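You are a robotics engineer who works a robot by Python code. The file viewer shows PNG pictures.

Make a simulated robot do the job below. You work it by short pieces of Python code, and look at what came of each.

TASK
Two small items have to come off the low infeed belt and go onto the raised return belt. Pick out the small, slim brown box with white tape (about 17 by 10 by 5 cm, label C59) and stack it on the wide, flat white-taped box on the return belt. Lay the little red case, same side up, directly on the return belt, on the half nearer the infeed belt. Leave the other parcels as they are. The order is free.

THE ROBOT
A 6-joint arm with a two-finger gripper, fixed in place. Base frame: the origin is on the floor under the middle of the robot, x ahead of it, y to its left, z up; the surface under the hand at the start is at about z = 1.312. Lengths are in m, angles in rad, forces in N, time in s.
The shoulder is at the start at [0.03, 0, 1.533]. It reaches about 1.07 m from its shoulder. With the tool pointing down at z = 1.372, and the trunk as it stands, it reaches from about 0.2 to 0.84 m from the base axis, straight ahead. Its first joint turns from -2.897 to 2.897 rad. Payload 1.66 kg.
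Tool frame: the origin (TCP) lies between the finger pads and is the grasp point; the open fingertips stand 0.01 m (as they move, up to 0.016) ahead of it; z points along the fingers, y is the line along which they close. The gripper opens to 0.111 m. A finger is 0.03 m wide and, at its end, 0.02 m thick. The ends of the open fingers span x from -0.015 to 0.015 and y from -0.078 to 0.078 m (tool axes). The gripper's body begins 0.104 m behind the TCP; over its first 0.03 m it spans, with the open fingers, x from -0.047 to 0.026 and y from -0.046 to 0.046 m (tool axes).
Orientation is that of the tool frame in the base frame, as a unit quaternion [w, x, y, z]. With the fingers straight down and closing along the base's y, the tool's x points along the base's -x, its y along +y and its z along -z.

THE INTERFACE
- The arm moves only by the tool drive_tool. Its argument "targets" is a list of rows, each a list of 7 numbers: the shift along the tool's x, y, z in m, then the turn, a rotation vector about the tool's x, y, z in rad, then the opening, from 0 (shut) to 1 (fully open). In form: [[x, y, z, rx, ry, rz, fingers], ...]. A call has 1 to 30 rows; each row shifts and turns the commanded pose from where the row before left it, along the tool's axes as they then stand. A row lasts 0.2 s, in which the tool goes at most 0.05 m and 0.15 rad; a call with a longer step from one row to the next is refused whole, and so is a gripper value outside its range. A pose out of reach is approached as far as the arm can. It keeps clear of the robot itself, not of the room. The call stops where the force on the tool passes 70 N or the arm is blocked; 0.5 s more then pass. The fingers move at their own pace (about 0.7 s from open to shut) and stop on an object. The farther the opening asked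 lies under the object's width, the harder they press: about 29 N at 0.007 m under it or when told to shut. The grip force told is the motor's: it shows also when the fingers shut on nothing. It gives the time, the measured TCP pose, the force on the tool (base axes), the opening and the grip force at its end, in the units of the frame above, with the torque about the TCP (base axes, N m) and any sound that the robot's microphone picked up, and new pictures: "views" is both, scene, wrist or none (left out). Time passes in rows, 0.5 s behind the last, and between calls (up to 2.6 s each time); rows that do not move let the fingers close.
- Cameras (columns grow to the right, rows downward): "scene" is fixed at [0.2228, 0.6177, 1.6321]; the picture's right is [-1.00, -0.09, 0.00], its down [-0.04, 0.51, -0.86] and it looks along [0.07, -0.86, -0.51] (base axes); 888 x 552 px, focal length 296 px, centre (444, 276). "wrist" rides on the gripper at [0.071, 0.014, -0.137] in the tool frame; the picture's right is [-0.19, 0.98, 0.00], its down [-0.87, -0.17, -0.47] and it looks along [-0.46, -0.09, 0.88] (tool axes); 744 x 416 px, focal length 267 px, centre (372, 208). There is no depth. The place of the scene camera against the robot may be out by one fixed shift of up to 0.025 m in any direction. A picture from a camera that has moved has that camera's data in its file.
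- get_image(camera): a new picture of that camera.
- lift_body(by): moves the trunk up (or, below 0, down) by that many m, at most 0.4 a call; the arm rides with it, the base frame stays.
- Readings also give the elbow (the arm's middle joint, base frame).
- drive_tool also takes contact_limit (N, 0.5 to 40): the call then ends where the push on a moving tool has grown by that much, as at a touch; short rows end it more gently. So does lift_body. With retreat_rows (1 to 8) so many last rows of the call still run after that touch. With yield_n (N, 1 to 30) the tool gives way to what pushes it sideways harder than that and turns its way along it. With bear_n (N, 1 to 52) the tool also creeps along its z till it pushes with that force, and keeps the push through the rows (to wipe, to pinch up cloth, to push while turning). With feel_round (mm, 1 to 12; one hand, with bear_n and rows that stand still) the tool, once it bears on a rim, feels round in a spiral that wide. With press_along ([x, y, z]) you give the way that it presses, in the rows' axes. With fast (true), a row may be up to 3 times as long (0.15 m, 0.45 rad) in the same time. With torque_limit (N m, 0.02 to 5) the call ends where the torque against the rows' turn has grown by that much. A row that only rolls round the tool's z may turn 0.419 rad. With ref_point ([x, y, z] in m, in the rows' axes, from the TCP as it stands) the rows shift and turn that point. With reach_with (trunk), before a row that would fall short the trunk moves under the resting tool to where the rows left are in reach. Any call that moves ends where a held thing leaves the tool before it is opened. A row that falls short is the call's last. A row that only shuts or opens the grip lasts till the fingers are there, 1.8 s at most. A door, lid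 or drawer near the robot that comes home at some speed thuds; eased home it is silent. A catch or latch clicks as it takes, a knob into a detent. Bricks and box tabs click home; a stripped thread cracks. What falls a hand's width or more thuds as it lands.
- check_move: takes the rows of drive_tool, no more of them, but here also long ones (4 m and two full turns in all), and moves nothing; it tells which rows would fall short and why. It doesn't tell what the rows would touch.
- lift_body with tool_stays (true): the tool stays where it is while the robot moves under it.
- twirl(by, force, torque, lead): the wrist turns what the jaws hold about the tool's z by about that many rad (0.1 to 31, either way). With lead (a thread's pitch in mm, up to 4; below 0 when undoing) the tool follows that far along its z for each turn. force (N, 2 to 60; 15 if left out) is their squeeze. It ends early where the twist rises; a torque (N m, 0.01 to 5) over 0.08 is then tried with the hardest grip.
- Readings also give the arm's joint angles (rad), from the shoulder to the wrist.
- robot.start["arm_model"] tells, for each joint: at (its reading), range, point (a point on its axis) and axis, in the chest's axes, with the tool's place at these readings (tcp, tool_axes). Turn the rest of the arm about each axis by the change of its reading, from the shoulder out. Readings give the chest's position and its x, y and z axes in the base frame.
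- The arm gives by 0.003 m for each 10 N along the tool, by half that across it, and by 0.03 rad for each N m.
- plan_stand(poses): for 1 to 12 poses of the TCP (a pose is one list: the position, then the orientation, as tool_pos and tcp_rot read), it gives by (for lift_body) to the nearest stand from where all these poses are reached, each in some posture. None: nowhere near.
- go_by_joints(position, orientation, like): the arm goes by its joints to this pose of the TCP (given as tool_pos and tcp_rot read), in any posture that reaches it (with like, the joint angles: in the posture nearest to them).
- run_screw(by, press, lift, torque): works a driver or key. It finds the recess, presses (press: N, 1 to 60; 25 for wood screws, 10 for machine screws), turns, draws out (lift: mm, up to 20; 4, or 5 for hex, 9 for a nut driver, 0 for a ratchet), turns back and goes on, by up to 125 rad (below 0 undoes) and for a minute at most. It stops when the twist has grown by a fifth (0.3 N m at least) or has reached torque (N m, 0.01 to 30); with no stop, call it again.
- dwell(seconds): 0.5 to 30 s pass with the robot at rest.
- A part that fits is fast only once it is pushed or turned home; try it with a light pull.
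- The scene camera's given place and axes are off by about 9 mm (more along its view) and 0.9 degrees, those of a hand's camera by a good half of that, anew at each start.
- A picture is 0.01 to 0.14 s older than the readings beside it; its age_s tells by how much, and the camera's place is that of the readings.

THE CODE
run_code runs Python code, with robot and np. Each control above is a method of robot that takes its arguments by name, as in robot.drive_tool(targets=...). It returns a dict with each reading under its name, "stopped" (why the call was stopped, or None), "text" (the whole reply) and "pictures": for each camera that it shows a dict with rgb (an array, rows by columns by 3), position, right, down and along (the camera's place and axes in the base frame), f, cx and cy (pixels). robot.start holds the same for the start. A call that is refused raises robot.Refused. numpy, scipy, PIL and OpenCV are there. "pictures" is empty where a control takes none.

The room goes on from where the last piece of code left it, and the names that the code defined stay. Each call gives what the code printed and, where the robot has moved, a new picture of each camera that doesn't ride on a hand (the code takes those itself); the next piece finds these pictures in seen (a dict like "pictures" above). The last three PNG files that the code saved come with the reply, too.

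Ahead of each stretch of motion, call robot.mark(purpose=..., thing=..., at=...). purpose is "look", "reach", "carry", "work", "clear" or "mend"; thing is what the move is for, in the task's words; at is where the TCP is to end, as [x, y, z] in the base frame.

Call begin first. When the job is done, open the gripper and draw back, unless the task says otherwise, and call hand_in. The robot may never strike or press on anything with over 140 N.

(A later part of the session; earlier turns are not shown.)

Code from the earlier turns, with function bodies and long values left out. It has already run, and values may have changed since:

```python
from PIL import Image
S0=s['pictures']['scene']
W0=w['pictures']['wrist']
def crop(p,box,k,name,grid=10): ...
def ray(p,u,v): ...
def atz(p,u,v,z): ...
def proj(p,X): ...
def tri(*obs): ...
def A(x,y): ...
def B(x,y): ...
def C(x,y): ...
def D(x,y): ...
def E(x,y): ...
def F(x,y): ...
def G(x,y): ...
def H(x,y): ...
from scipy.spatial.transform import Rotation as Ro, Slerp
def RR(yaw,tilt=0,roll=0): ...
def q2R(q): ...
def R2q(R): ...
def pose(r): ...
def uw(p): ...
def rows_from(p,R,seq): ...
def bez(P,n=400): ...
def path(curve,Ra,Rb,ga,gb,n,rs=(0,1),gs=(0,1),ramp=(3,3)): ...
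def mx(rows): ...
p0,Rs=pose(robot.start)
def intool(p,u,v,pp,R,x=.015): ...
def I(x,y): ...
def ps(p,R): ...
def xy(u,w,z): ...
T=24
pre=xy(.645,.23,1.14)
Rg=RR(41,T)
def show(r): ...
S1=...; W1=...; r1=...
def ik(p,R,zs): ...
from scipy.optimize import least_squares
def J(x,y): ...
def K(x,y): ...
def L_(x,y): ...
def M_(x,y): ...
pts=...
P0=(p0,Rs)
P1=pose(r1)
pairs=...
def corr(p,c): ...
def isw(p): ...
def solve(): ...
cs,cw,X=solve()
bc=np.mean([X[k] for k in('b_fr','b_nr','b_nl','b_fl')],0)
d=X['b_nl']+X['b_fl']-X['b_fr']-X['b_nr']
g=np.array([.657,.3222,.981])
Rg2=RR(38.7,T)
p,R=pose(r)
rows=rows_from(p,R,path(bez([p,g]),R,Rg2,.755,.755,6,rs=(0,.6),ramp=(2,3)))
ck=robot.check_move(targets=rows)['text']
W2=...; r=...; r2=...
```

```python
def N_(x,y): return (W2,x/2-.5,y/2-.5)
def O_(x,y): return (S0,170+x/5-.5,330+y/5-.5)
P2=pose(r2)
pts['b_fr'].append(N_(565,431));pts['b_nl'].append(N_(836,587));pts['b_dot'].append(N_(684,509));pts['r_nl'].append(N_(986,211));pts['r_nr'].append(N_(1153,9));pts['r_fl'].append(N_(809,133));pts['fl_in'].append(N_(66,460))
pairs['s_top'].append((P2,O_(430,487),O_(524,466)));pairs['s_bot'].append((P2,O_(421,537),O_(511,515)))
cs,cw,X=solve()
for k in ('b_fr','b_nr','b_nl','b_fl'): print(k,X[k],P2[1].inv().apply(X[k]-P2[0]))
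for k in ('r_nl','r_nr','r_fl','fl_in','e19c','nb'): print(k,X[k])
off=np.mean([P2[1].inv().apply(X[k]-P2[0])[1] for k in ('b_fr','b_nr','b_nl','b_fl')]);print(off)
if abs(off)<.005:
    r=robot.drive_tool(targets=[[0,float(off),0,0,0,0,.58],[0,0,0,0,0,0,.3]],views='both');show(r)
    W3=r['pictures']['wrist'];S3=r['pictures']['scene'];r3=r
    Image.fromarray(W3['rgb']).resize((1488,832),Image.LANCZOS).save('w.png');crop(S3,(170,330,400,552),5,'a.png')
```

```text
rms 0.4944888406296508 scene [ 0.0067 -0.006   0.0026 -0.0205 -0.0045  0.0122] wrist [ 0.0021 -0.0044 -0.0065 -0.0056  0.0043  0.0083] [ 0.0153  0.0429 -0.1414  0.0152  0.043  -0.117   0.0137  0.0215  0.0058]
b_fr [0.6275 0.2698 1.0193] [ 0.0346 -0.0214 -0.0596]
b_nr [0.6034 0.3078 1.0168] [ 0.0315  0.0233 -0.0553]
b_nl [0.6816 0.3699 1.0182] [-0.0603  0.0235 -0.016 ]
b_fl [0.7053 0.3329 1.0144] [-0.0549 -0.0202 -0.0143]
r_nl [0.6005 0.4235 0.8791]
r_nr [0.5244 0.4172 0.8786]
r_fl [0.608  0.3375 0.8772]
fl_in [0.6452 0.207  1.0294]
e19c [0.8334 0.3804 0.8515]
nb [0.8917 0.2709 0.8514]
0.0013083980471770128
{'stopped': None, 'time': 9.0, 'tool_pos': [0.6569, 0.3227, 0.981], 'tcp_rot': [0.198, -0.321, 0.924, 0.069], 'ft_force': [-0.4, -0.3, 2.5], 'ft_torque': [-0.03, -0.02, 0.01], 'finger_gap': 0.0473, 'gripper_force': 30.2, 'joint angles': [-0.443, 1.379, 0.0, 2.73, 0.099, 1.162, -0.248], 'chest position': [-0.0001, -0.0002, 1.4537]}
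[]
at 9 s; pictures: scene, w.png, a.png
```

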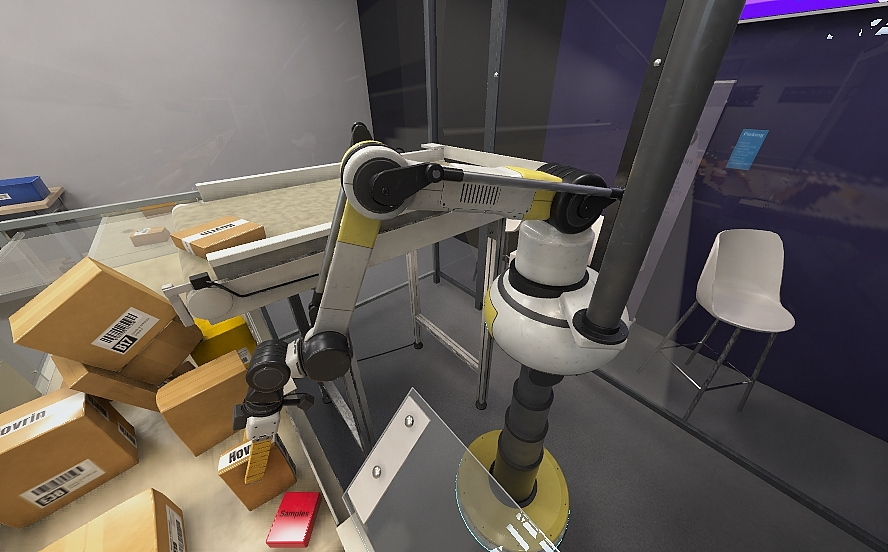

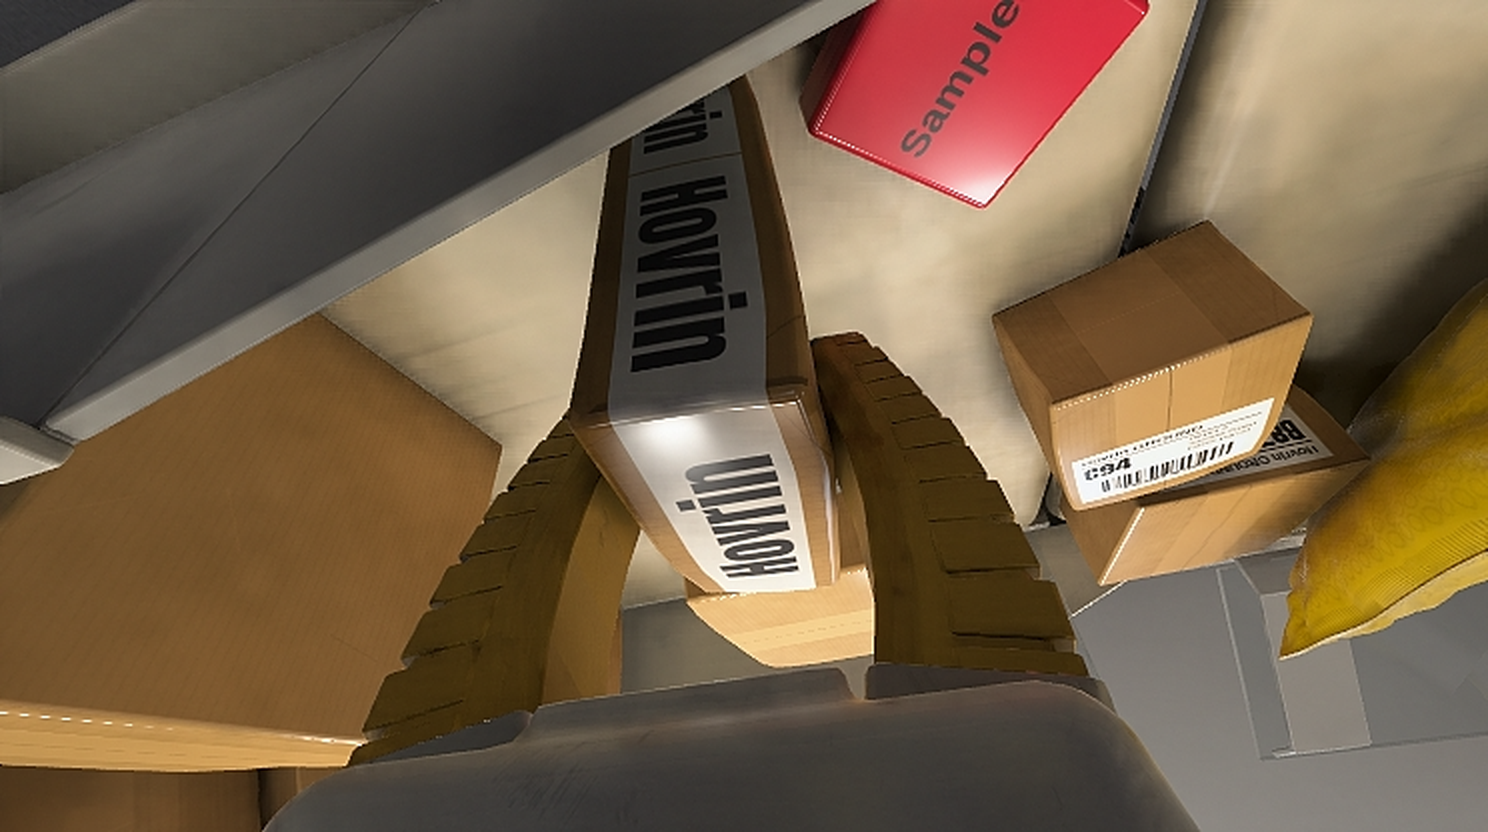

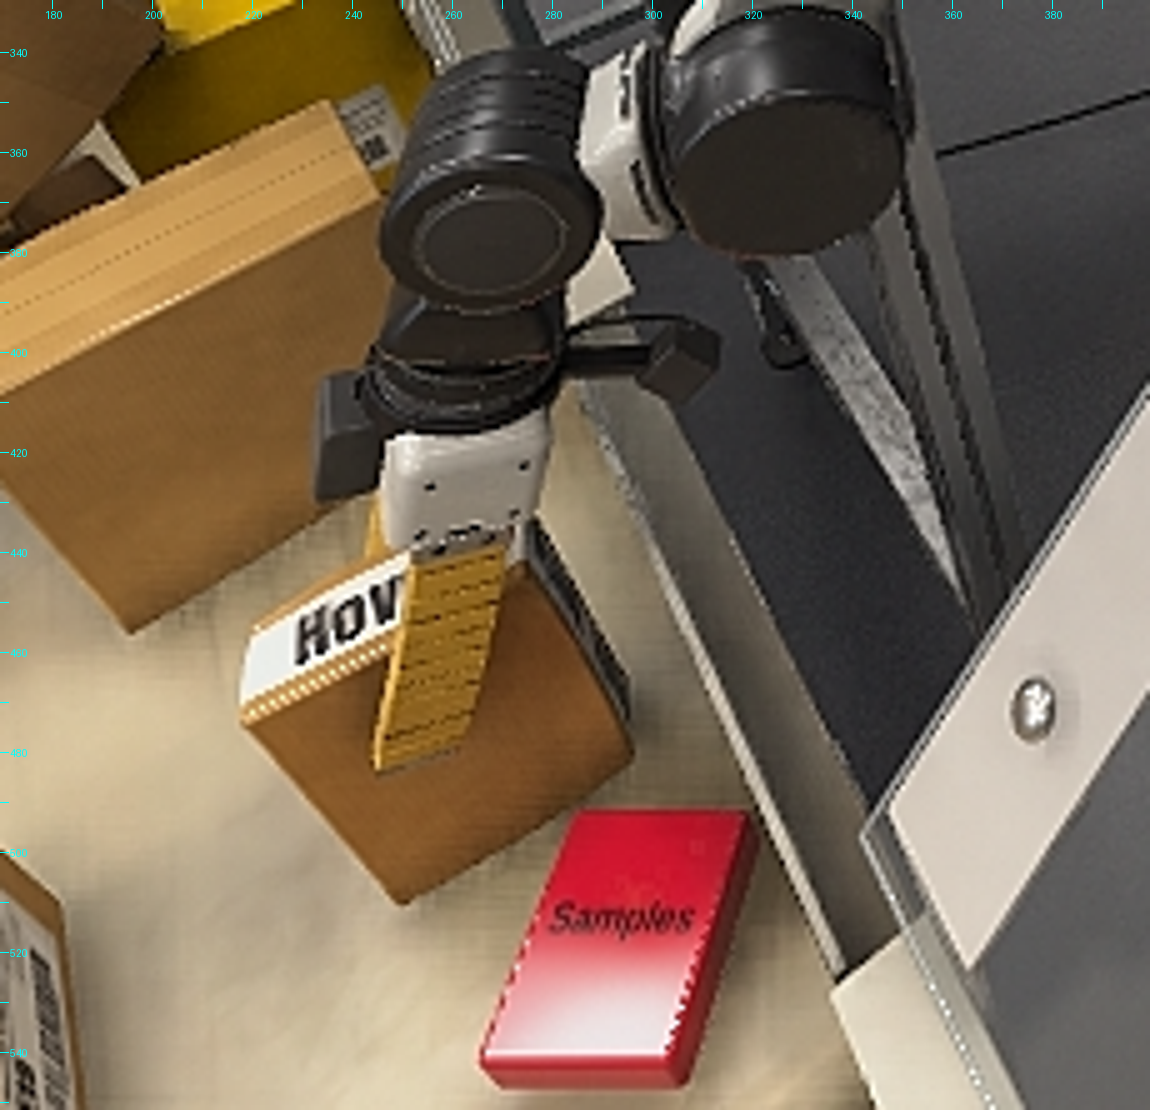

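```python
Sc=corr(S0,cs)
for k in ('f_fr','f_t1','f_t2','rail_in','rail_out'): print(k,X[k],uw(X[k]))
fpx=[C(*q)[1:] for q in [(161,438),(632,281),(908,365),(432,549)]]
for z in (1.343,1.348,1.353):
    Fc=np.array([atz(Sc,*q,z) for q in fpx]);print(z,Fc,Fc.mean(0),uw(Fc.mean(0)))
e=Fc[0]+Fc[1]-Fc[2]-Fc[3];e2=Fc[0]+Fc[3]-Fc[1]-Fc[2];print(np.degrees(np.arctan2(e[1],e[0])),np.degrees(np.arctan2(e2[1],e2[0])),np.linalg.norm(e)/2,np.linalg.norm(e2)/2)
p,R=pose(r3)
hov=np.array([.838,-.02,1.535]);Rp=RR(-19,T)
a1=xy(.69,.225,1.36);a2=xy(.63,.42,1.565)
cv=np.vstack([bez([p,p+[0,0,.15],a1-[0,0,.1],a1]),bez([a1,a1+[0,0,.14],xy(.665,.30,1.565),a2]),bez([a2,xy(.60,.52,1.565),hov])])
seq=path(cv,R,Rp,.3,.3,26,rs=(.35,1),ramp=(4,4));rows=rows_from(p,R,seq);print(mx(rows));print(np.array([np.r_[uw(s[0]),ik(s[0],s[1],1.4537)] for s in seq]))
print(robot.check_move(targets=rows)['text'])
```

```text
f_fr [ 0.8911 -0.1304  1.3477] [0.5379 0.7223 1.3477]
f_t1 [ 0.838  -0.1103  1.3456] [0.5146 0.6706 1.3456]
f_t2 [ 0.8072 -0.0942  1.3456] [0.5042 0.6374 1.3456]
rail_in [0.7313 0.1374 1.3697] [0.6143 0.4199 1.3697]
rail_out [0.7083 0.1608 1.3698] [0.6146 0.3871 1.3698]
1.343 [[ 0.9557 -0.0048  1.343 ]
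 [ 0.9044 -0.1448  1.343 ]
 [ 0.7557 -0.0745  1.343 ]
 [ 0.8096  0.0629  1.343 ]] [ 0.8564 -0.0403  1.343 ] [0.577 0.634 1.343]
1.348 [[ 0.9431  0.0057  1.348 ]
 [ 0.8927 -0.1318  1.348 ]
 [ 0.7465 -0.0628  1.348 ]
 [ 0.7995  0.0723  1.348 ]] [ 0.8454 -0.0292  1.348 ] [0.5772 0.6184 1.348 ]
1.353 [[ 0.9305  0.0162  1.353 ]
 [ 0.881  -0.1189  1.353 ]
 [ 0.7373 -0.0511  1.353 ]
 [ 0.7894  0.0817  1.353 ]] [ 0.8345 -0.018   1.353 ] [0.5773 0.6028 1.353 ]
-25.07909565589057 69.23130385428975 0.15722219474820434 0.1432561338224814
(26, np.float64(0.0404591522794201), np.float64(0.08563517354105672))
[[0.6927 0.2363 0.9881 0.558  1.3582 2.7282]
 [0.6927 0.2362 1.0053 0.5508 1.3155 2.7166]
 [0.6926 0.2359 1.0326 0.5403 1.2484 2.6943]
 [0.6924 0.2351 1.07   0.5277 1.1582 2.6565]
 [0.6921 0.2339 1.1104 0.5165 1.0629 2.6062]
 [0.6917 0.2323 1.1509 0.5082 0.9704 2.5468]
 [0.6913 0.2306 1.1913 0.5028 0.8815 2.4787]
 [0.6909 0.2288 1.2317 0.5007 0.7972 2.4027]
 [0.6905 0.2271 1.2721 0.5019 0.7187 2.3196]
 [0.6902 0.2257 1.3126 0.5062 0.6467 2.2306]
 [0.69   0.225  1.353  0.5137 0.5821 2.1368]
 [0.6895 0.2265 1.3934 0.5246 0.5272 2.0382]
 [0.6873 0.2333 1.4332 0.5383 0.4832 1.9374]
 [0.6829 0.2467 1.471  0.5542 0.452  1.8382]
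 [0.6761 0.2681 1.5046 0.571  0.4351 1.7465]
 [0.6671 0.2969 1.5313 0.5871 0.4331 1.6693]
 [0.6565 0.3312 1.5498 0.6014 0.4447 1.6104]
 [0.6452 0.3685 1.5605 0.614  0.4678 1.5684]
 [0.6338 0.407  1.5647 0.6252 0.5003 1.5395]
 [0.6223 0.4458 1.5645 0.6359 0.5407 1.5184]
 [0.6111 0.4846 1.5617 0.6471 0.5892 1.4981]
 [0.6003 0.5232 1.5564 0.6589 0.6464 1.4775]
 [0.5908 0.5586 1.5491 0.6701 0.7073 1.4573]
 [0.5841 0.5842 1.5422 0.6785 0.757  1.4411]
 [0.58   0.6002 1.5372 0.6837 0.7907 1.4298]
 [0.5784 0.6067 1.535  0.6859 0.8053 1.4249]]
every row is in reach
at 9 s; pictures: scene
```

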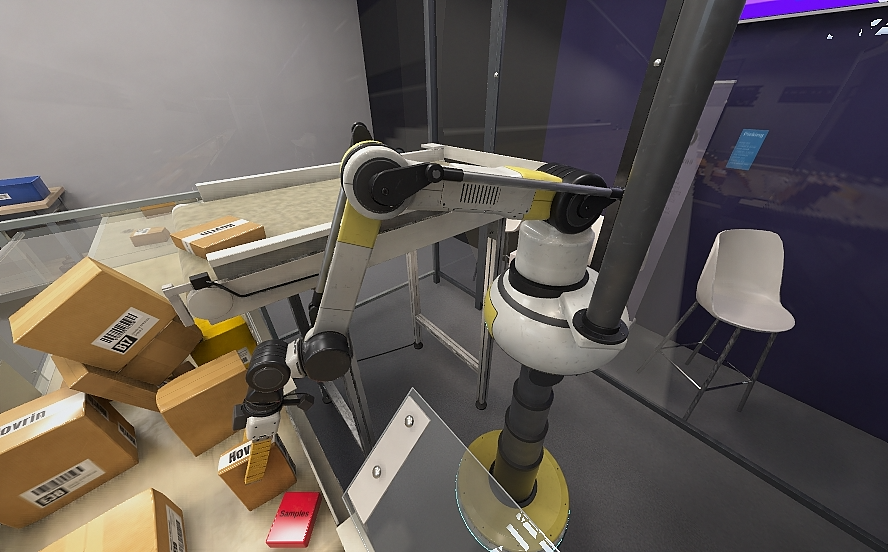

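```python
robot.mark(purpose='carry',thing='slim brown box with white tape (C59)',at=[.846,-.034,1.477])
r=robot.drive_tool(targets=rows,views='both');show(r)
W4=r['pictures']['wrist'];S4=r['pictures']['scene'];r4=r
Image.fromarray(W4['rgb']).resize((1488,832),Image.LANCZOS).save('w.png');crop(S4,(140,100,300,280),7,'a.png')
```

```text
{'stopped': None, 'time': 14.6, 'tool_pos': [0.8417, -0.0188, 1.5353], 'tcp_rot': [0.201, 0.16, 0.966, -0.035], 'ft_force': [0.0, 0.2, -1.1], 'ft_torque': [0.04, 0.02, -0.02], 'finger_gap': 0.0473, 'gripper_force': 30.3, 'joint angles': [-0.019, 0.836, 0.0, 1.4, -0.148, 1.185, 0.377], 'chest position': [0.0003, -0.0, 1.4537]}
[]
at 15 s; pictures: scene, w.png, a.png
```

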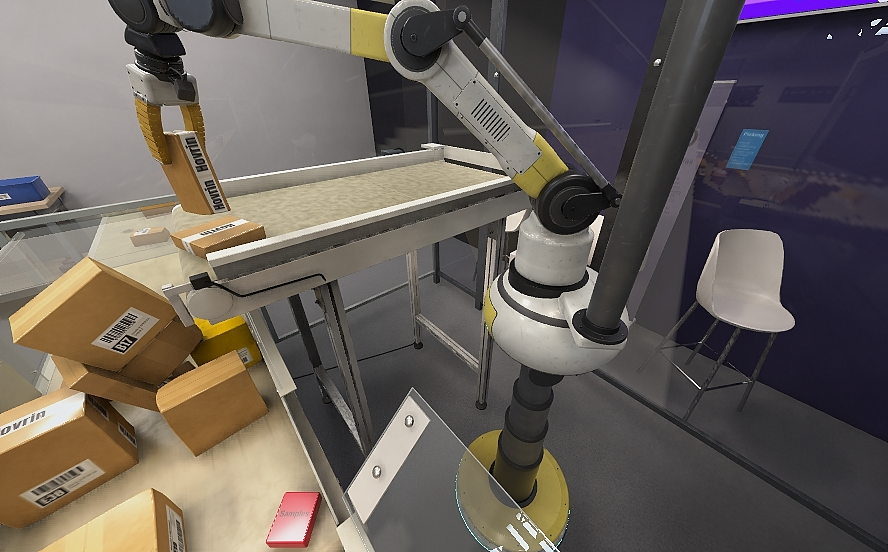

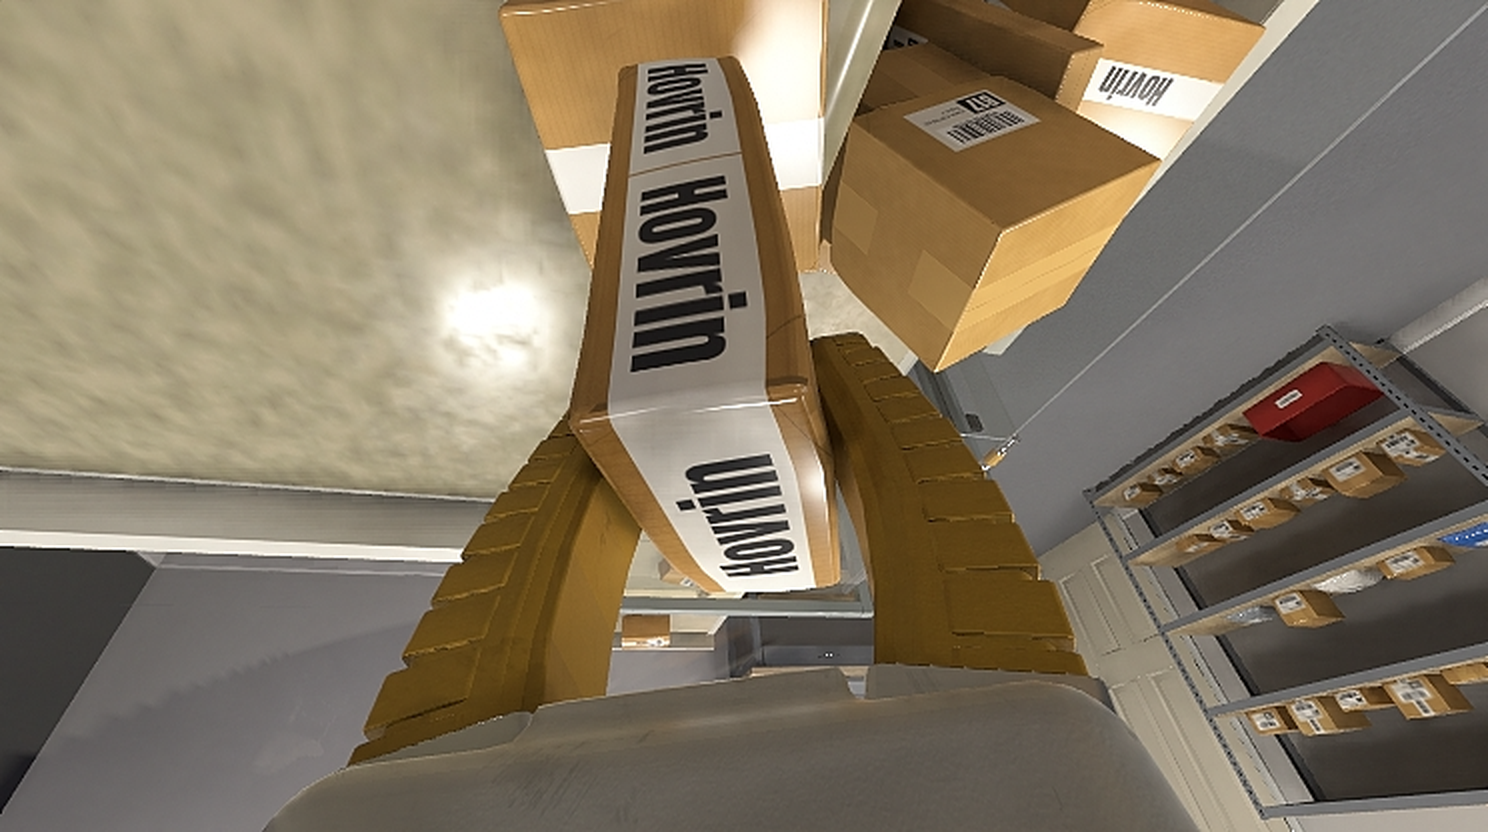

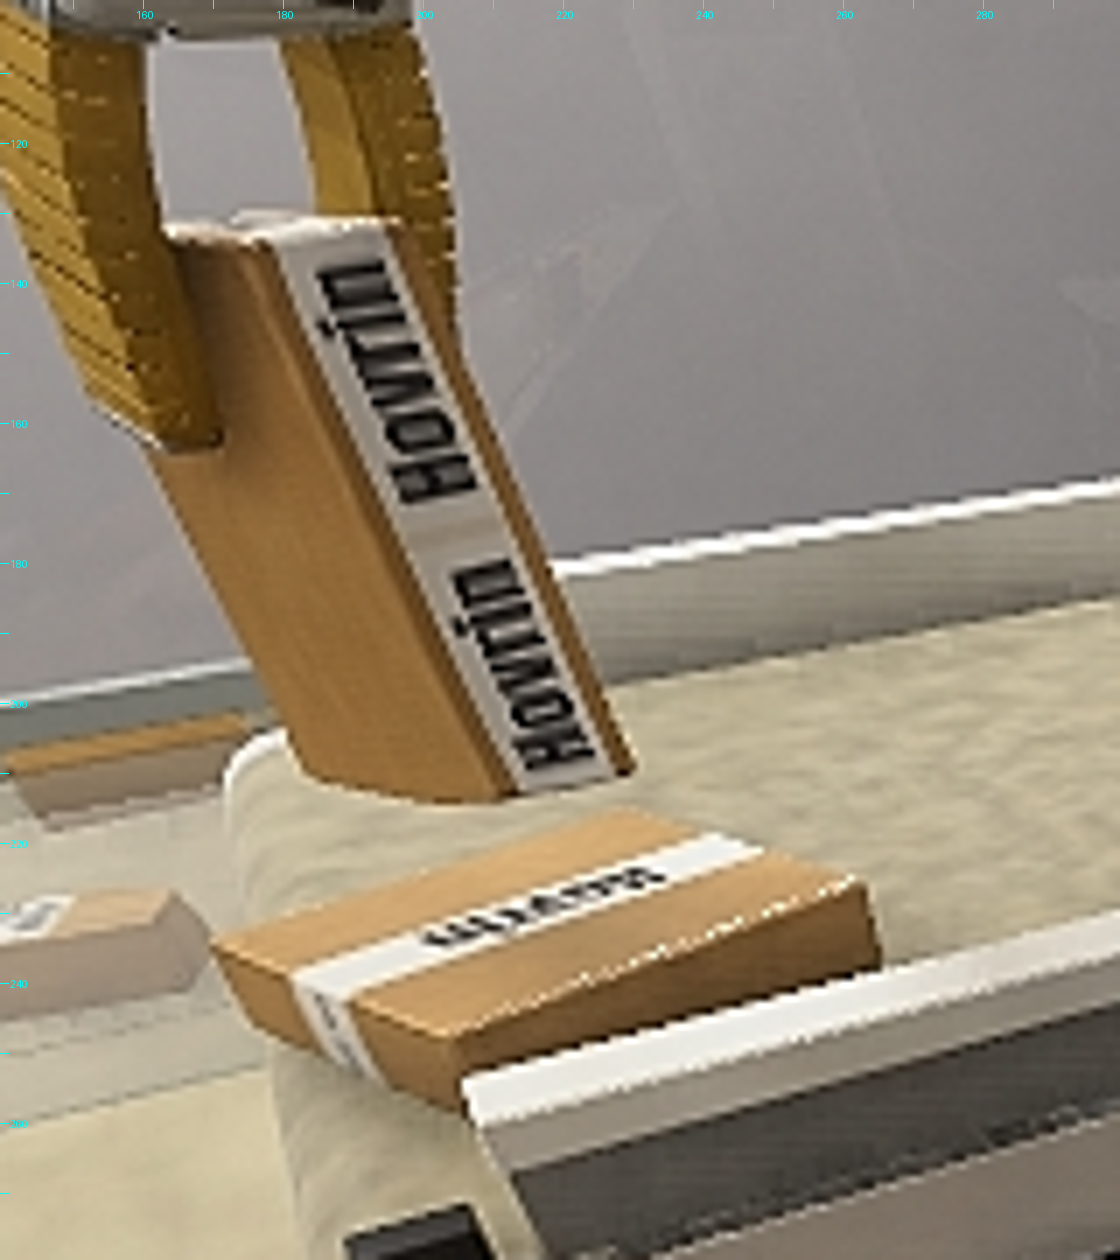

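```python
def Q_(x,y): return (W4,x/2-.5,y/2-.5)
pts['f_t1'].append(Q_(569,214));pts['f_t2'].append(Q_(543,150))
pts['f_nr']=[C(908,365),Q_(499,11)];pts['f_fl']=[C(161,438),Q_(819,271)];pts['f_t3']=[C(312,505),Q_(822,119)];pts['f_t4']=[C(252,477),Q_(821,187)]
cs,cw,X=solve();Sc=corr(S0,cs)
for k in X:
    if k[:2] in('f_','r_') or k in('nb','e19c','fl_in','fl2'): print(k,X[k],uw(X[k]))
fc=(X['f_nr']+X['f_fl'])/2;print(fc,np.mean([X['f_t%d'%i] for i in(1,2,3,4)],0))
p,R=pose(r4);print((R*pose(r3)[1].inv()).as_euler('xyz',degrees=True),(R*pose(r2)[1].inv()).as_euler('xyz',degrees=True))
print('box bottom on infeed',[atz(Sc,*A(*q)[1:],z) for z in(.845,.85) for q in [(400,810),(777,572)]])
```

```text
rms 0.49877316892501766 scene [ 0.0076 -0.0046  0.0033 -0.0206 -0.0064  0.0127] wrist [ 0.0023 -0.0047 -0.0054 -0.0062  0.0052  0.0075] [ 0.0153  0.0431 -0.1401  0.0152  0.0432 -0.1156  0.0137  0.0217  0.0071]
r_nl [0.601  0.4243 0.8782] [0.7249 0.125  0.8782]
r_nr [0.5248 0.4179 0.8777] [0.6666 0.0756 0.8777]
r_fl [0.6086 0.3382 0.8763] [0.6695 0.1912 0.8763]
fl_in [0.6456 0.2078 1.0287] [0.6034 0.3096 1.0287]
fl2 [0.4536 0.4044 0.9216] [0.6067 0.0348 0.9216]
e19c [0.8339 0.3814 0.8509] [0.8594 0.32   0.8509]
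nb [0.8923 0.272  0.8507] [0.8233 0.4386 0.8507]
f_fr [ 0.8918 -0.1295  1.3469] [0.539  0.7222 1.3469]
f_t1 [ 0.8394 -0.1089  1.3439] [0.5165 0.6705 1.3439]
f_t2 [ 0.8053 -0.0934  1.3461] [0.5034 0.6355 1.3461]
f_nr [ 0.753  -0.0672  1.344 ] [0.485 0.58  1.344]
f_fl [ 0.9538 -0.0009  1.3439] [0.6738 0.675  1.3439]
f_t3 [0.868  0.0376 1.3418] [0.6404 0.5872 1.3418]
f_t4 [0.9015 0.0227 1.3429] [0.6535 0.6214 1.3429]
[ 0.8534 -0.034   1.344 ] [ 0.8535 -0.0355  1.3437]
[ -0.574    0.3849 -57.171 ] [ -0.5005   0.1731 -57.1849]
box bottom on infeed [array([0.6842, 0.3689, 0.845 ]), array([0.6089, 0.3031, 0.845 ]), array([0.6813, 0.3704, 0.85  ]), array([0.6064, 0.3051, 0.85  ])]
at 15 s; pictures: none, as the robot has not moved
```

```python
def camM(p): return np.array([p['right'],p['down'],p['along']]).T
Rc=Rs.inv()*Ro.from_matrix(camM(W0));tc=Rs.inv().apply(W0['position']-p0)
def now():
    w=robot.get_image(camera='wrist')['pictures']['wrist'];R=Ro.from_matrix(camM(w))*Rc.inv();return w['position']-R.apply(tc),R,w
p,R,_=now();print(p,(R*Rp.inv()).as_euler('xyz',degrees=True))
tg=np.array([.851,-.039,1.483])
seq=path(bez([p,[.851,-.039,1.51],tg]),R,R,.3,.3,4,ramp=(1,2))+[(tg-[0,0,.002*i],R,.3) for i in range(1,9)]
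robot.mark(purpose='carry',thing='slim brown box with white tape (C59)',at=[.851,-.039,1.475])
r=robot.drive_tool(targets=rows_from(p,R,seq),contact_limit=2.5,views='both');show(r)
W5=r['pictures']['wrist'];S5=r['pictures']['scene'];r5=r
Image.fromarray(W5['rgb']).resize((1488,832),Image.LANCZOS).save('w.png');crop(S5,(140,100,300,280),7,'a.png')
```

```text
[ 0.8443 -0.0182  1.5347] [0.0421 0.4097 0.1405]
{'stopped': "stopped in row 8: the force on the tool changed by as much as was asked; the commanded pose now lies on the row's line, as far along as the tool got", 'time': 18.1, 'tool_pos': [0.8487, -0.0398, 1.479], 'tcp_rot': [0.201, 0.159, 0.966, -0.034], 'ft_force': [0.6, 0.7, -2.4], 'ft_torque': [-0.01, -0.02, 0.01], 'finger_gap': 0.0473, 'gripper_force': 30.4, 'joint angles': [0.009, 0.843, 0.0, 1.557, -0.138, 1.18, 0.346], 'chest position': [0.0002, -0.0, 1.4537]}
[]
at 18 s; pictures: scene, w.png, a.png
```

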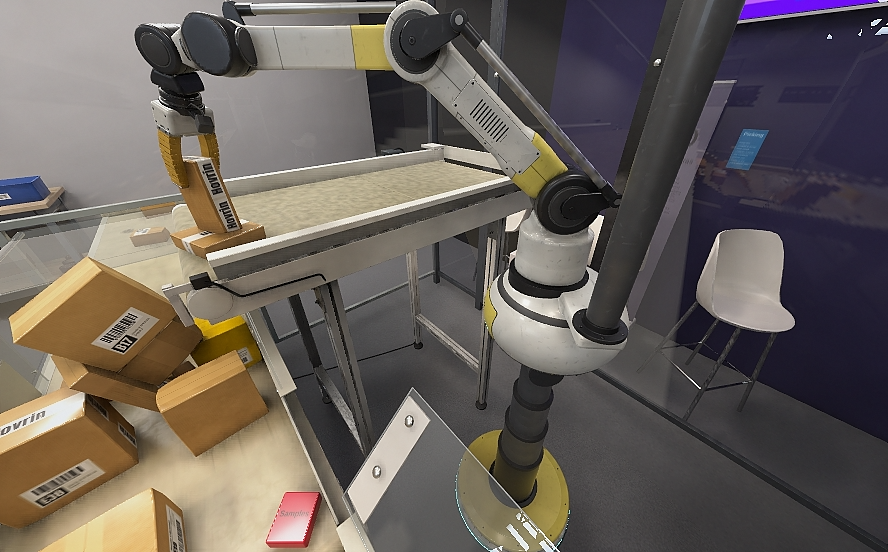

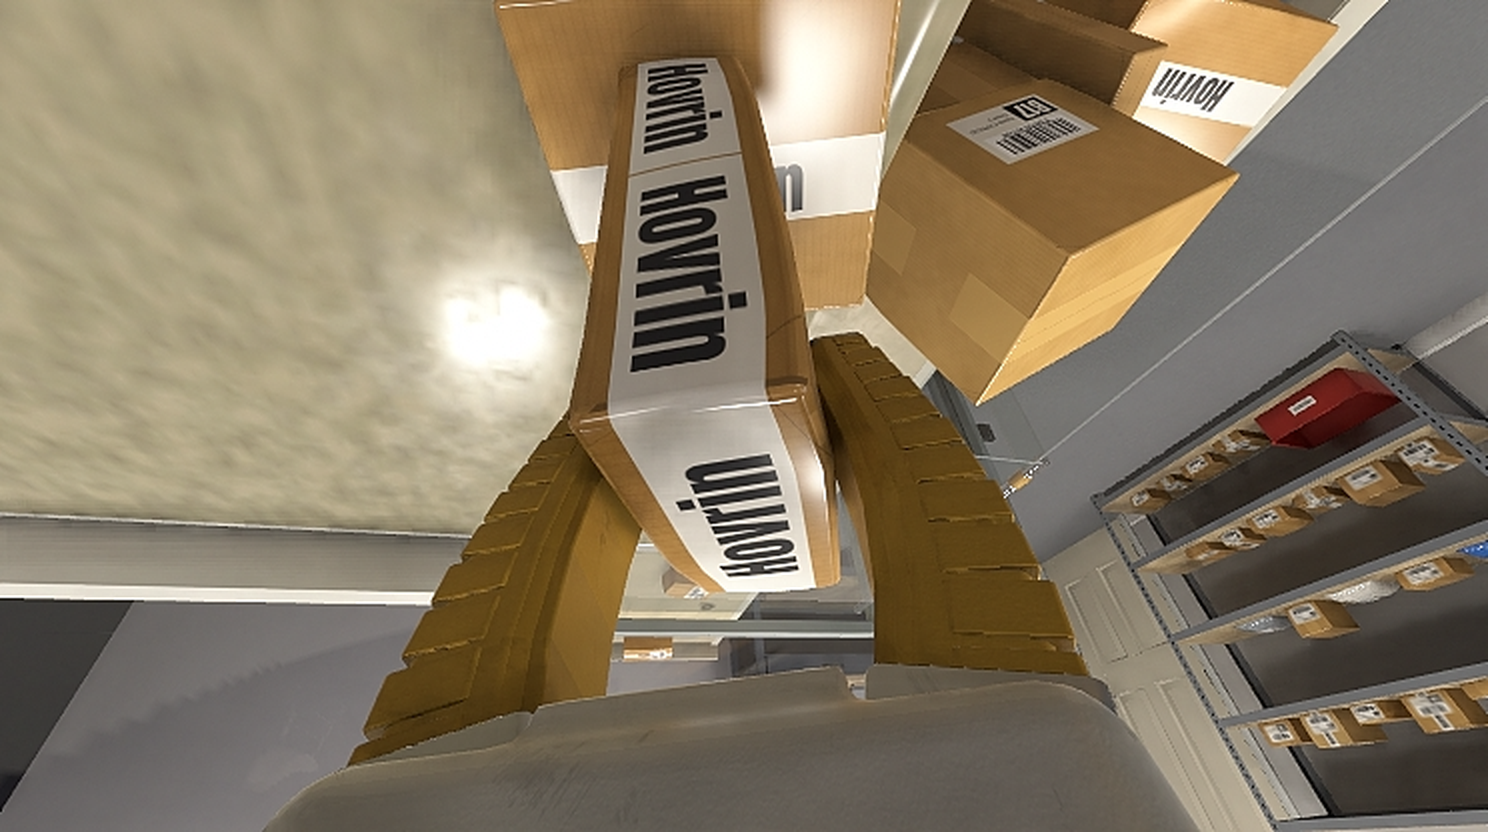

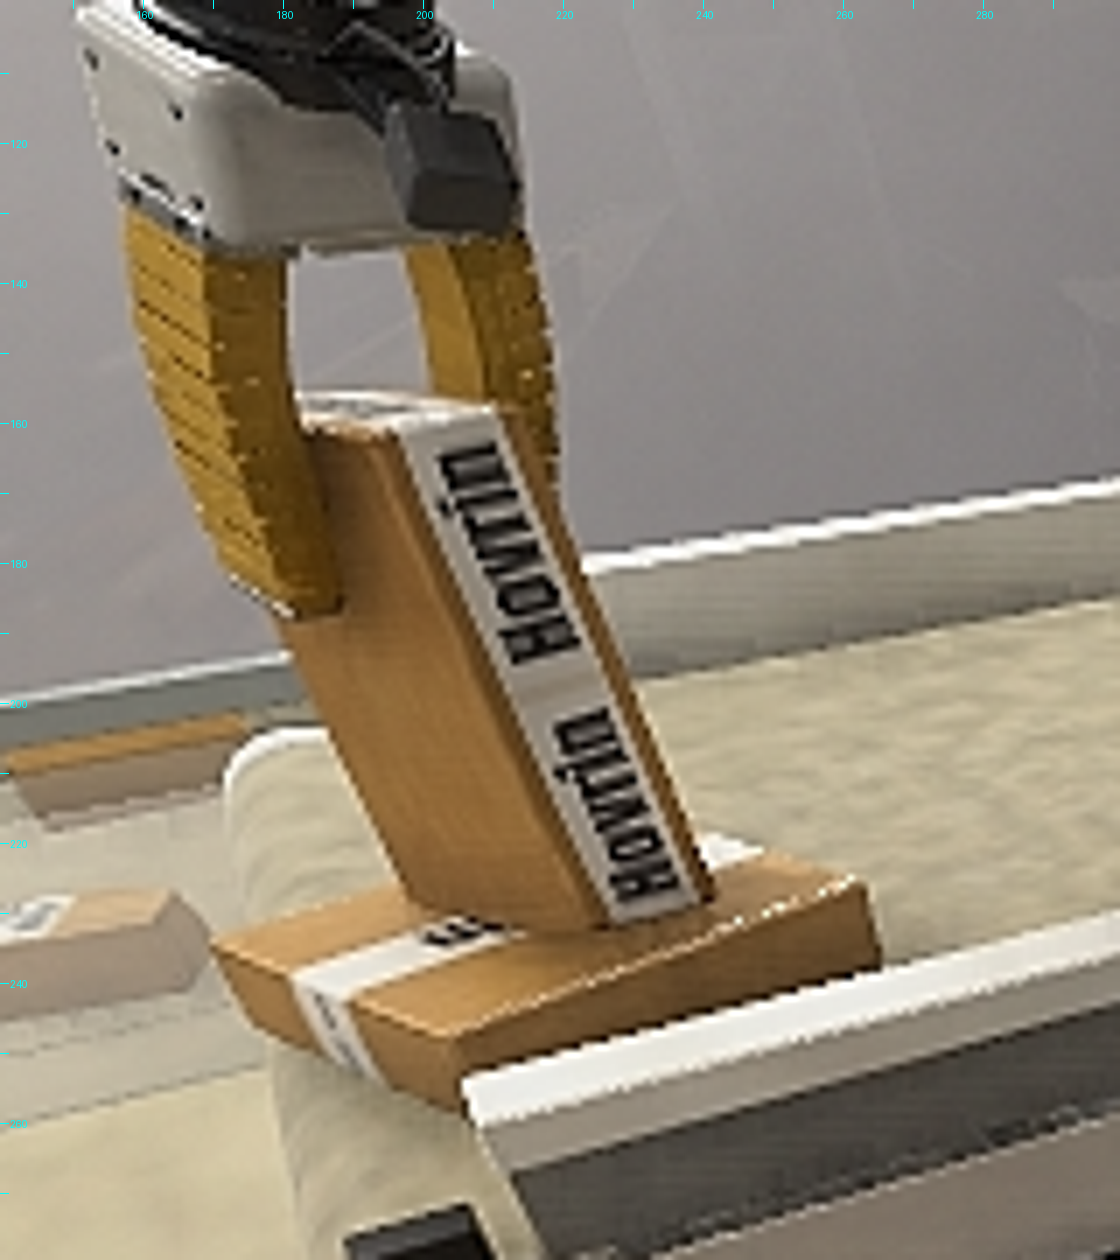

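```python
p,R,_=now();print(p)
r=robot.drive_tool(targets=rows_from(p,R,[(p-[0,0,.002],R,.3)]*3));show(r);print(r['text'])
if r['ft_force'][2]>-.6:
    robot.mark(purpose='clear',thing='slim brown box with white tape (C59)',at=[.80,-.022,1.58])
    r=robot.drive_tool(targets=[[0]*6+[g_] for g_ in(.47,.78)],views='both');show(r)
    Image.fromarray(r['pictures']['wrist']['rgb']).resize((1488,832),Image.LANCZOS).save('w.png');crop(r['pictures']['scene'],(140,100,300,280),7,'a.png')
```

```text
[ 0.8494 -0.0399  1.4797]
{'stopped': None, 'time': 18.9, 'tool_pos': [0.85, -0.0389, 1.4782], 'tcp_rot': [0.206, 0.16, 0.965, -0.034], 'ft_force': [1.5, -1.1, 2.8], 'ft_torque': [-0.06, -0.21, -0.03], 'finger_gap': 0.0473, 'gripper_force': 30.6, 'joint angles': [0.009, 0.834, 0.0, 1.567, -0.14, 1.175, 0.349], 'chest position': [-0.0002, -0.0001, 1.4537]}
['mean force: [0.08, -1.36, 0.92]']
time: 18.9
tool_pos: [0.85, -0.0389, 1.4782]
tcp_rot: [0.206, 0.16, 0.965, -0.034]
ft_force: [1.5, -1.1, 2.8]
mean force: [0.08, -1.36, 0.92]
ft_torque: [-0.06, -0.21, -0.03]
finger_gap: 0.0473
gripper_force: 30.6
joint angles: [0.009, 0.834, 0.0, 1.567, -0.14, 1.175, 0.349]
elbow: [0.307, -0.0011, 1.7034]
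joints allow a turn about the tool's z of: [2.618, -3.316]
trunk travel left (down, up): [-0.451, 0.139]
chest position: [-0.0002, -0.0001, 1.4537]
chest axes: [[1.0, 0.0, 0.0002], [0.0, 1.0, 0.0001], [-0.0002, -0.0001, 1.0]]
{'stopped': None, 'time': 21.1, 'tool_pos': [0.8499, -0.039, 1.4783], 'tcp_rot': [0.205, 0.16, 0.965, -0.033], 'ft_force': [-0.8, 0.7, -0.2], 'ft_torque': [0.03, -0.01, 0.01], 'finger_gap': 0.087, 'gripper_force': 1.0, 'joint angles': [0.009, 0.833, 0.0, 1.567, -0.138, 1.173, 0.347], 'chest position': [0.0001, -0.0, 1.4537]}
['mean force: [0.04, -0.18, -0.07]']
at 21 s; pictures: scene, w.png, a.png
```

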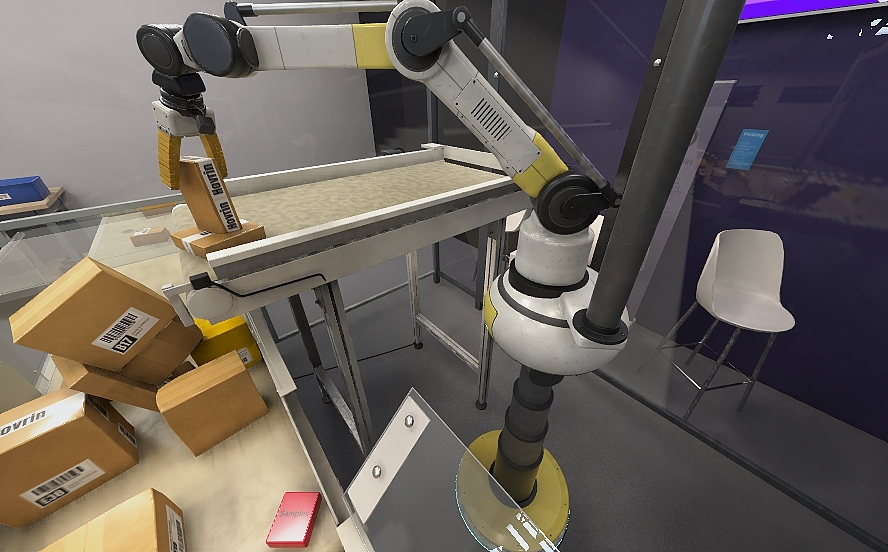

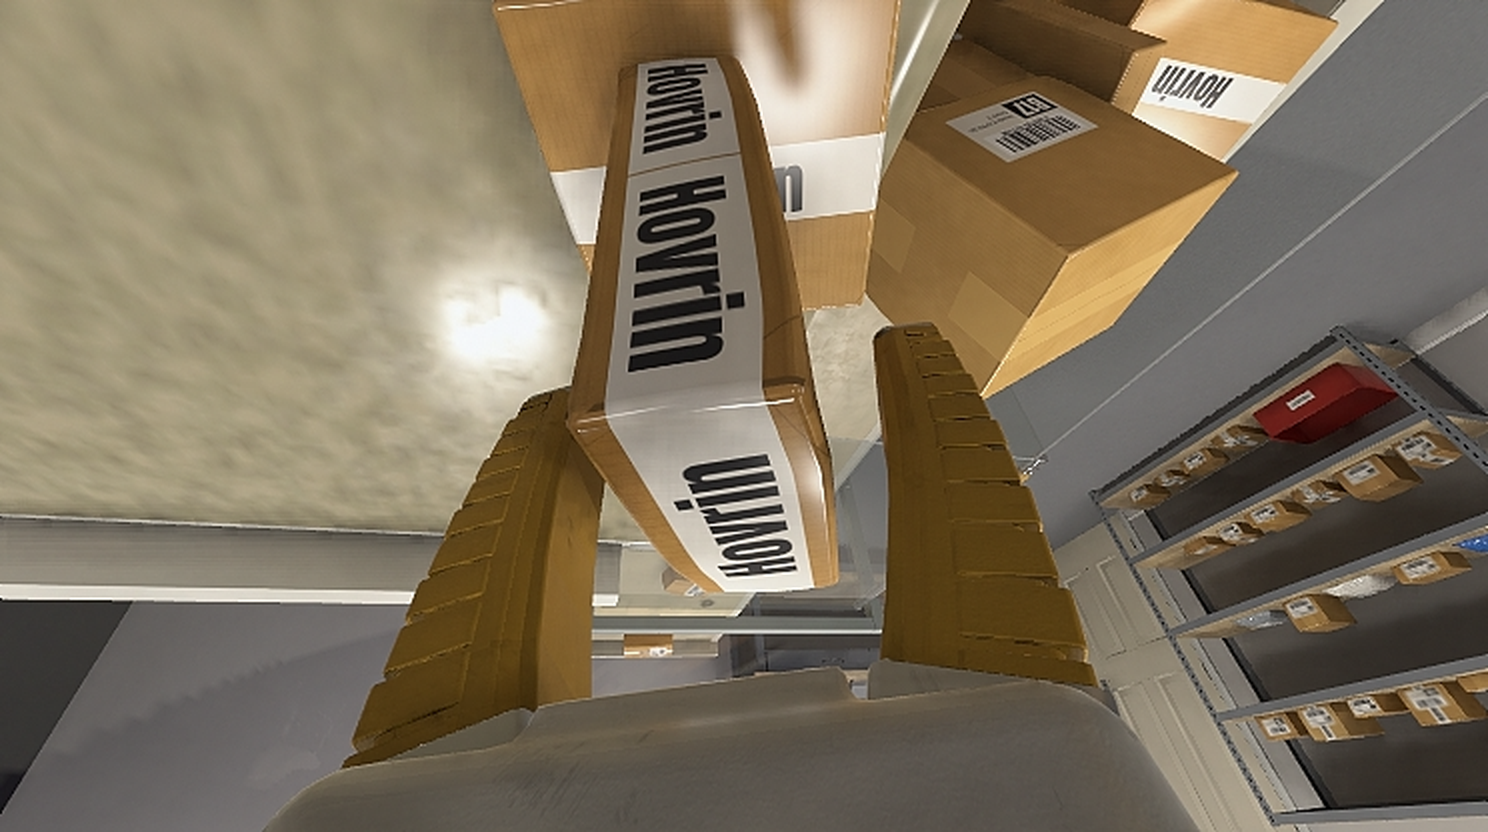

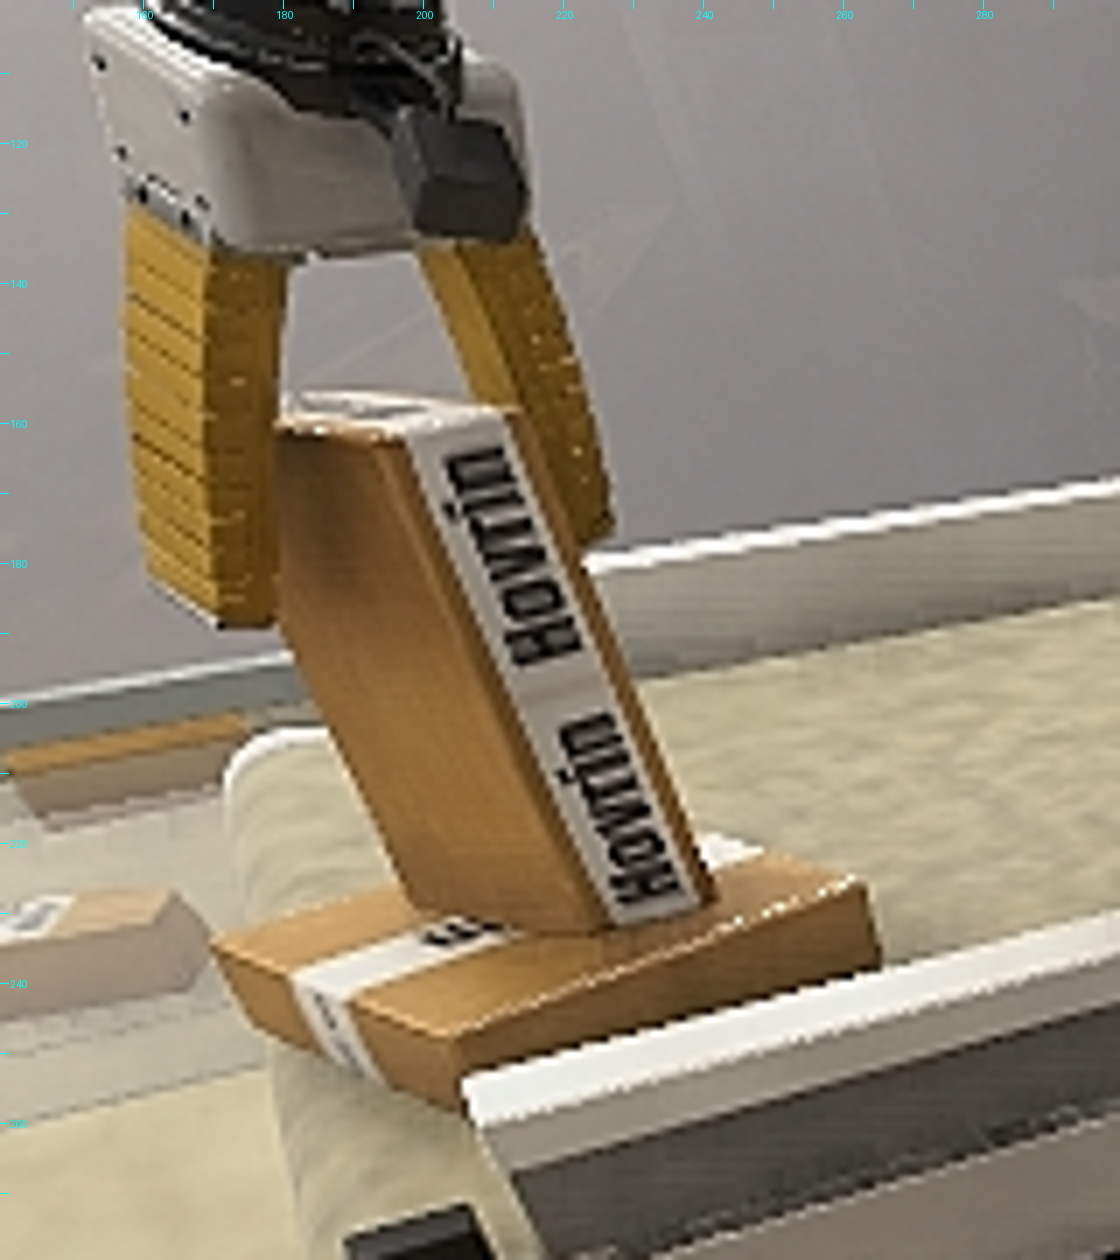

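```python
def plane(p,a,b):
    o,d1=ray(p,*a);_,d2=ray(p,*b);n=np.cross(d1,d2);n/=np.linalg.norm(n);return n,n@o
pl=[plane(Sc,A(686,0)[1:],A(1100,930)[1:]),plane(corr(W1,cw),K(312,436)[1:],K(1212,0)[1:]),plane(corr(W2,cw),N_(76,448)[1:],N_(886,0)[1:])]
for w_ in(.05,.1,.15,.2,.3):
    Am=np.array([q[0] for q in pl]+[np.array([1,-1,0])/2**.5*10]);bm=np.array([q[1] for q in pl]+[w_*10]);print('wall top',uw(np.linalg.lstsq(Am,bm,rcond=None)[0]))
rc=(X['r_nr']+X['r_fl'])/2;e=X['r_nl']-X['r_fl'];yaw=np.degrees(np.arctan2(e[1],e[0]))-180;print(rc,yaw)
Rr=RR(yaw,0);gr=rc+.012*e/np.linalg.norm(e);gr[2]=.868;print(gr,[uw(gr+Rr.apply([a,b,0])) for a in(-.015,.015) for b in(-.069,.069)])
p,R,_=now()
back=R.apply([0,0,-1]);hb=np.r_[back[:2]/np.linalg.norm(back[:2]),0]
c1=p+.075*hb+[0,0,.08];pre2=np.array([gr[0]+.003,gr[1]+.002,1.09])
rowsA=rows_from(p,R,seqA:=path(np.vstack([bez([p,p+.06*back,c1]),bez([c1,c1+.11*hb+[0,0,.045],[pre2[0],pre2[1]-.02,1.58],pre2])]),R,Rr,.78,.84,25,rs=(.14,.9),gs=(0,.05),ramp=(3,3)))
print(mx(rowsA));print(np.array([np.r_[uw(s[0]),ik(s[0],s[1],1.4537)] for s in seqA]));print(robot.check_move(targets=rowsA)['text'])
```

```text
wall top [0.6041 0.05   0.923 ]
wall top [0.6043 0.1    0.9421]
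wall top [0.6045 0.15   0.9612]
wall top [0.6046 0.2    0.9803]
wall top [0.605  0.3    1.0185]
[0.5667 0.3781 0.877 ] -84.9460797544771
[0.5656 0.39   0.868 ] [array([0.6132, 0.0914, 0.868 ]), array([0.719, 0.18 , 0.868]), array([0.6325, 0.0684, 0.868 ]), array([0.7383, 0.157 , 0.868 ])]
(25, np.float64(0.039572038663330984), np.float64(0.08916679272711603))
[[0.5695 0.6258 1.4869 0.6716 0.8171 1.5556]
 [0.5645 0.6156 1.5063 0.6696 0.777  1.5308]
 [0.5544 0.5949 1.5333 0.662  0.6996 1.5089]
 [0.5403 0.566  1.5563 0.6469 0.5983 1.5089]
 [0.5304 0.5302 1.5688 0.6286 0.5041 1.524 ]
 [0.5315 0.4911 1.5739 0.6153 0.4423 1.5356]
 [0.5384 0.4522 1.5731 0.6052 0.4034 1.5499]
 [0.5483 0.4143 1.5675 0.5973 0.3829 1.5692]
 [0.56   0.3779 1.5573 0.5911 0.3777 1.5947]
 [0.5727 0.3434 1.5429 0.586  0.3856 1.6272]
 [0.5857 0.3109 1.5244 0.5816 0.4044 1.6668]
 [0.5986 0.2808 1.5022 0.5776 0.4324 1.7134]
 [0.611  0.2534 1.4765 0.5739 0.4682 1.7665]
 [0.6226 0.2289 1.4478 0.5703 0.5103 1.8251]
 [0.6333 0.2072 1.4164 0.5669 0.558  1.8883]
 [0.6428 0.1885 1.3829 0.5637 0.6106 1.9549]
 [0.6512 0.1726 1.3476 0.5611 0.6677 2.0236]
 [0.6583 0.1594 1.311  0.5593 0.7292 2.0931]
 [0.6644 0.1486 1.2734 0.5586 0.795  2.1621]
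 [0.6693 0.1401 1.2351 0.5593 0.865  2.2292]
 [0.6732 0.1336 1.1963 0.5616 0.9391 2.2931]
 [0.6762 0.129  1.1571 0.5657 1.017  2.3525]
 [0.6781 0.1263 1.1216 0.5712 1.0903 2.401 ]
 [0.679  0.1252 1.0992 0.5755 1.1379 2.4288]
 [0.6793 0.1249 1.09   0.5775 1.1579 2.4395]]
every row is in reach
at 21 s; pictures: scene
```

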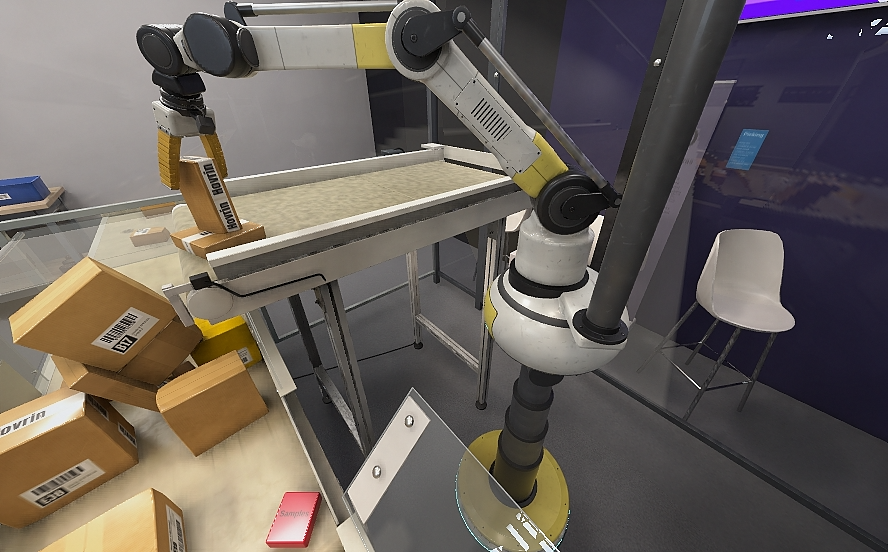

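```python
robot.mark(purpose='reach',thing='little red case',at=gr.tolist())
r=robot.drive_tool(targets=rowsA,views='both');show(r);W6=r['pictures']['wrist'];r6=r
if not r['stopped'] and np.linalg.norm(np.array(r['tool_pos'])-pre2)<.015:
    r=robot.lift_body(by=-.13);show(r)
p,R,W7=now();print(p)
Image.fromarray(W7['rgb']).resize((1488,832),Image.LANCZOS).save('w.png');crop(robot.get_image(camera='scene')['pictures']['scene'],(200,330,450,552),5,'a.png')
```

```text
{'stopped': None, 'time': 26.4, 'tool_pos': [0.5656, 0.3933, 1.0878], 'tcp_rot': [-0.001, 0.674, 0.739, -0.004], 'ft_force': [0.0, -0.1, 0.6], 'ft_torque': [-0.02, 0.03, 0.0], 'finger_gap': 0.0932, 'gripper_force': 0.7, 'joint angles': [-0.634, 1.162, 0.0, 2.442, 0.0, 1.58, 2.112], 'chest position': [0.0002, -0.0, 1.4537]}
[]
{'stopped': None, 'time': 28.6, 'tool_pos': [0.5663, 0.3932, 0.9597], 'tcp_rot': [-0.001, 0.674, 0.739, -0.004], 'ft_force': [0.5, 0.2, -0.9], 'ft_torque': [-0.02, -0.01, 0.01], 'finger_gap': 0.0932, 'gripper_force': 0.7, 'joint angles': [-0.634, 1.159, 0.0, 2.44, 0.0, 1.578, 2.11], 'chest position': [0.0003, -0.0007, 1.3247]}
[]
[0.5635 0.3929 0.9594]
at 29 s; pictures: scene, w.png, a.png
```

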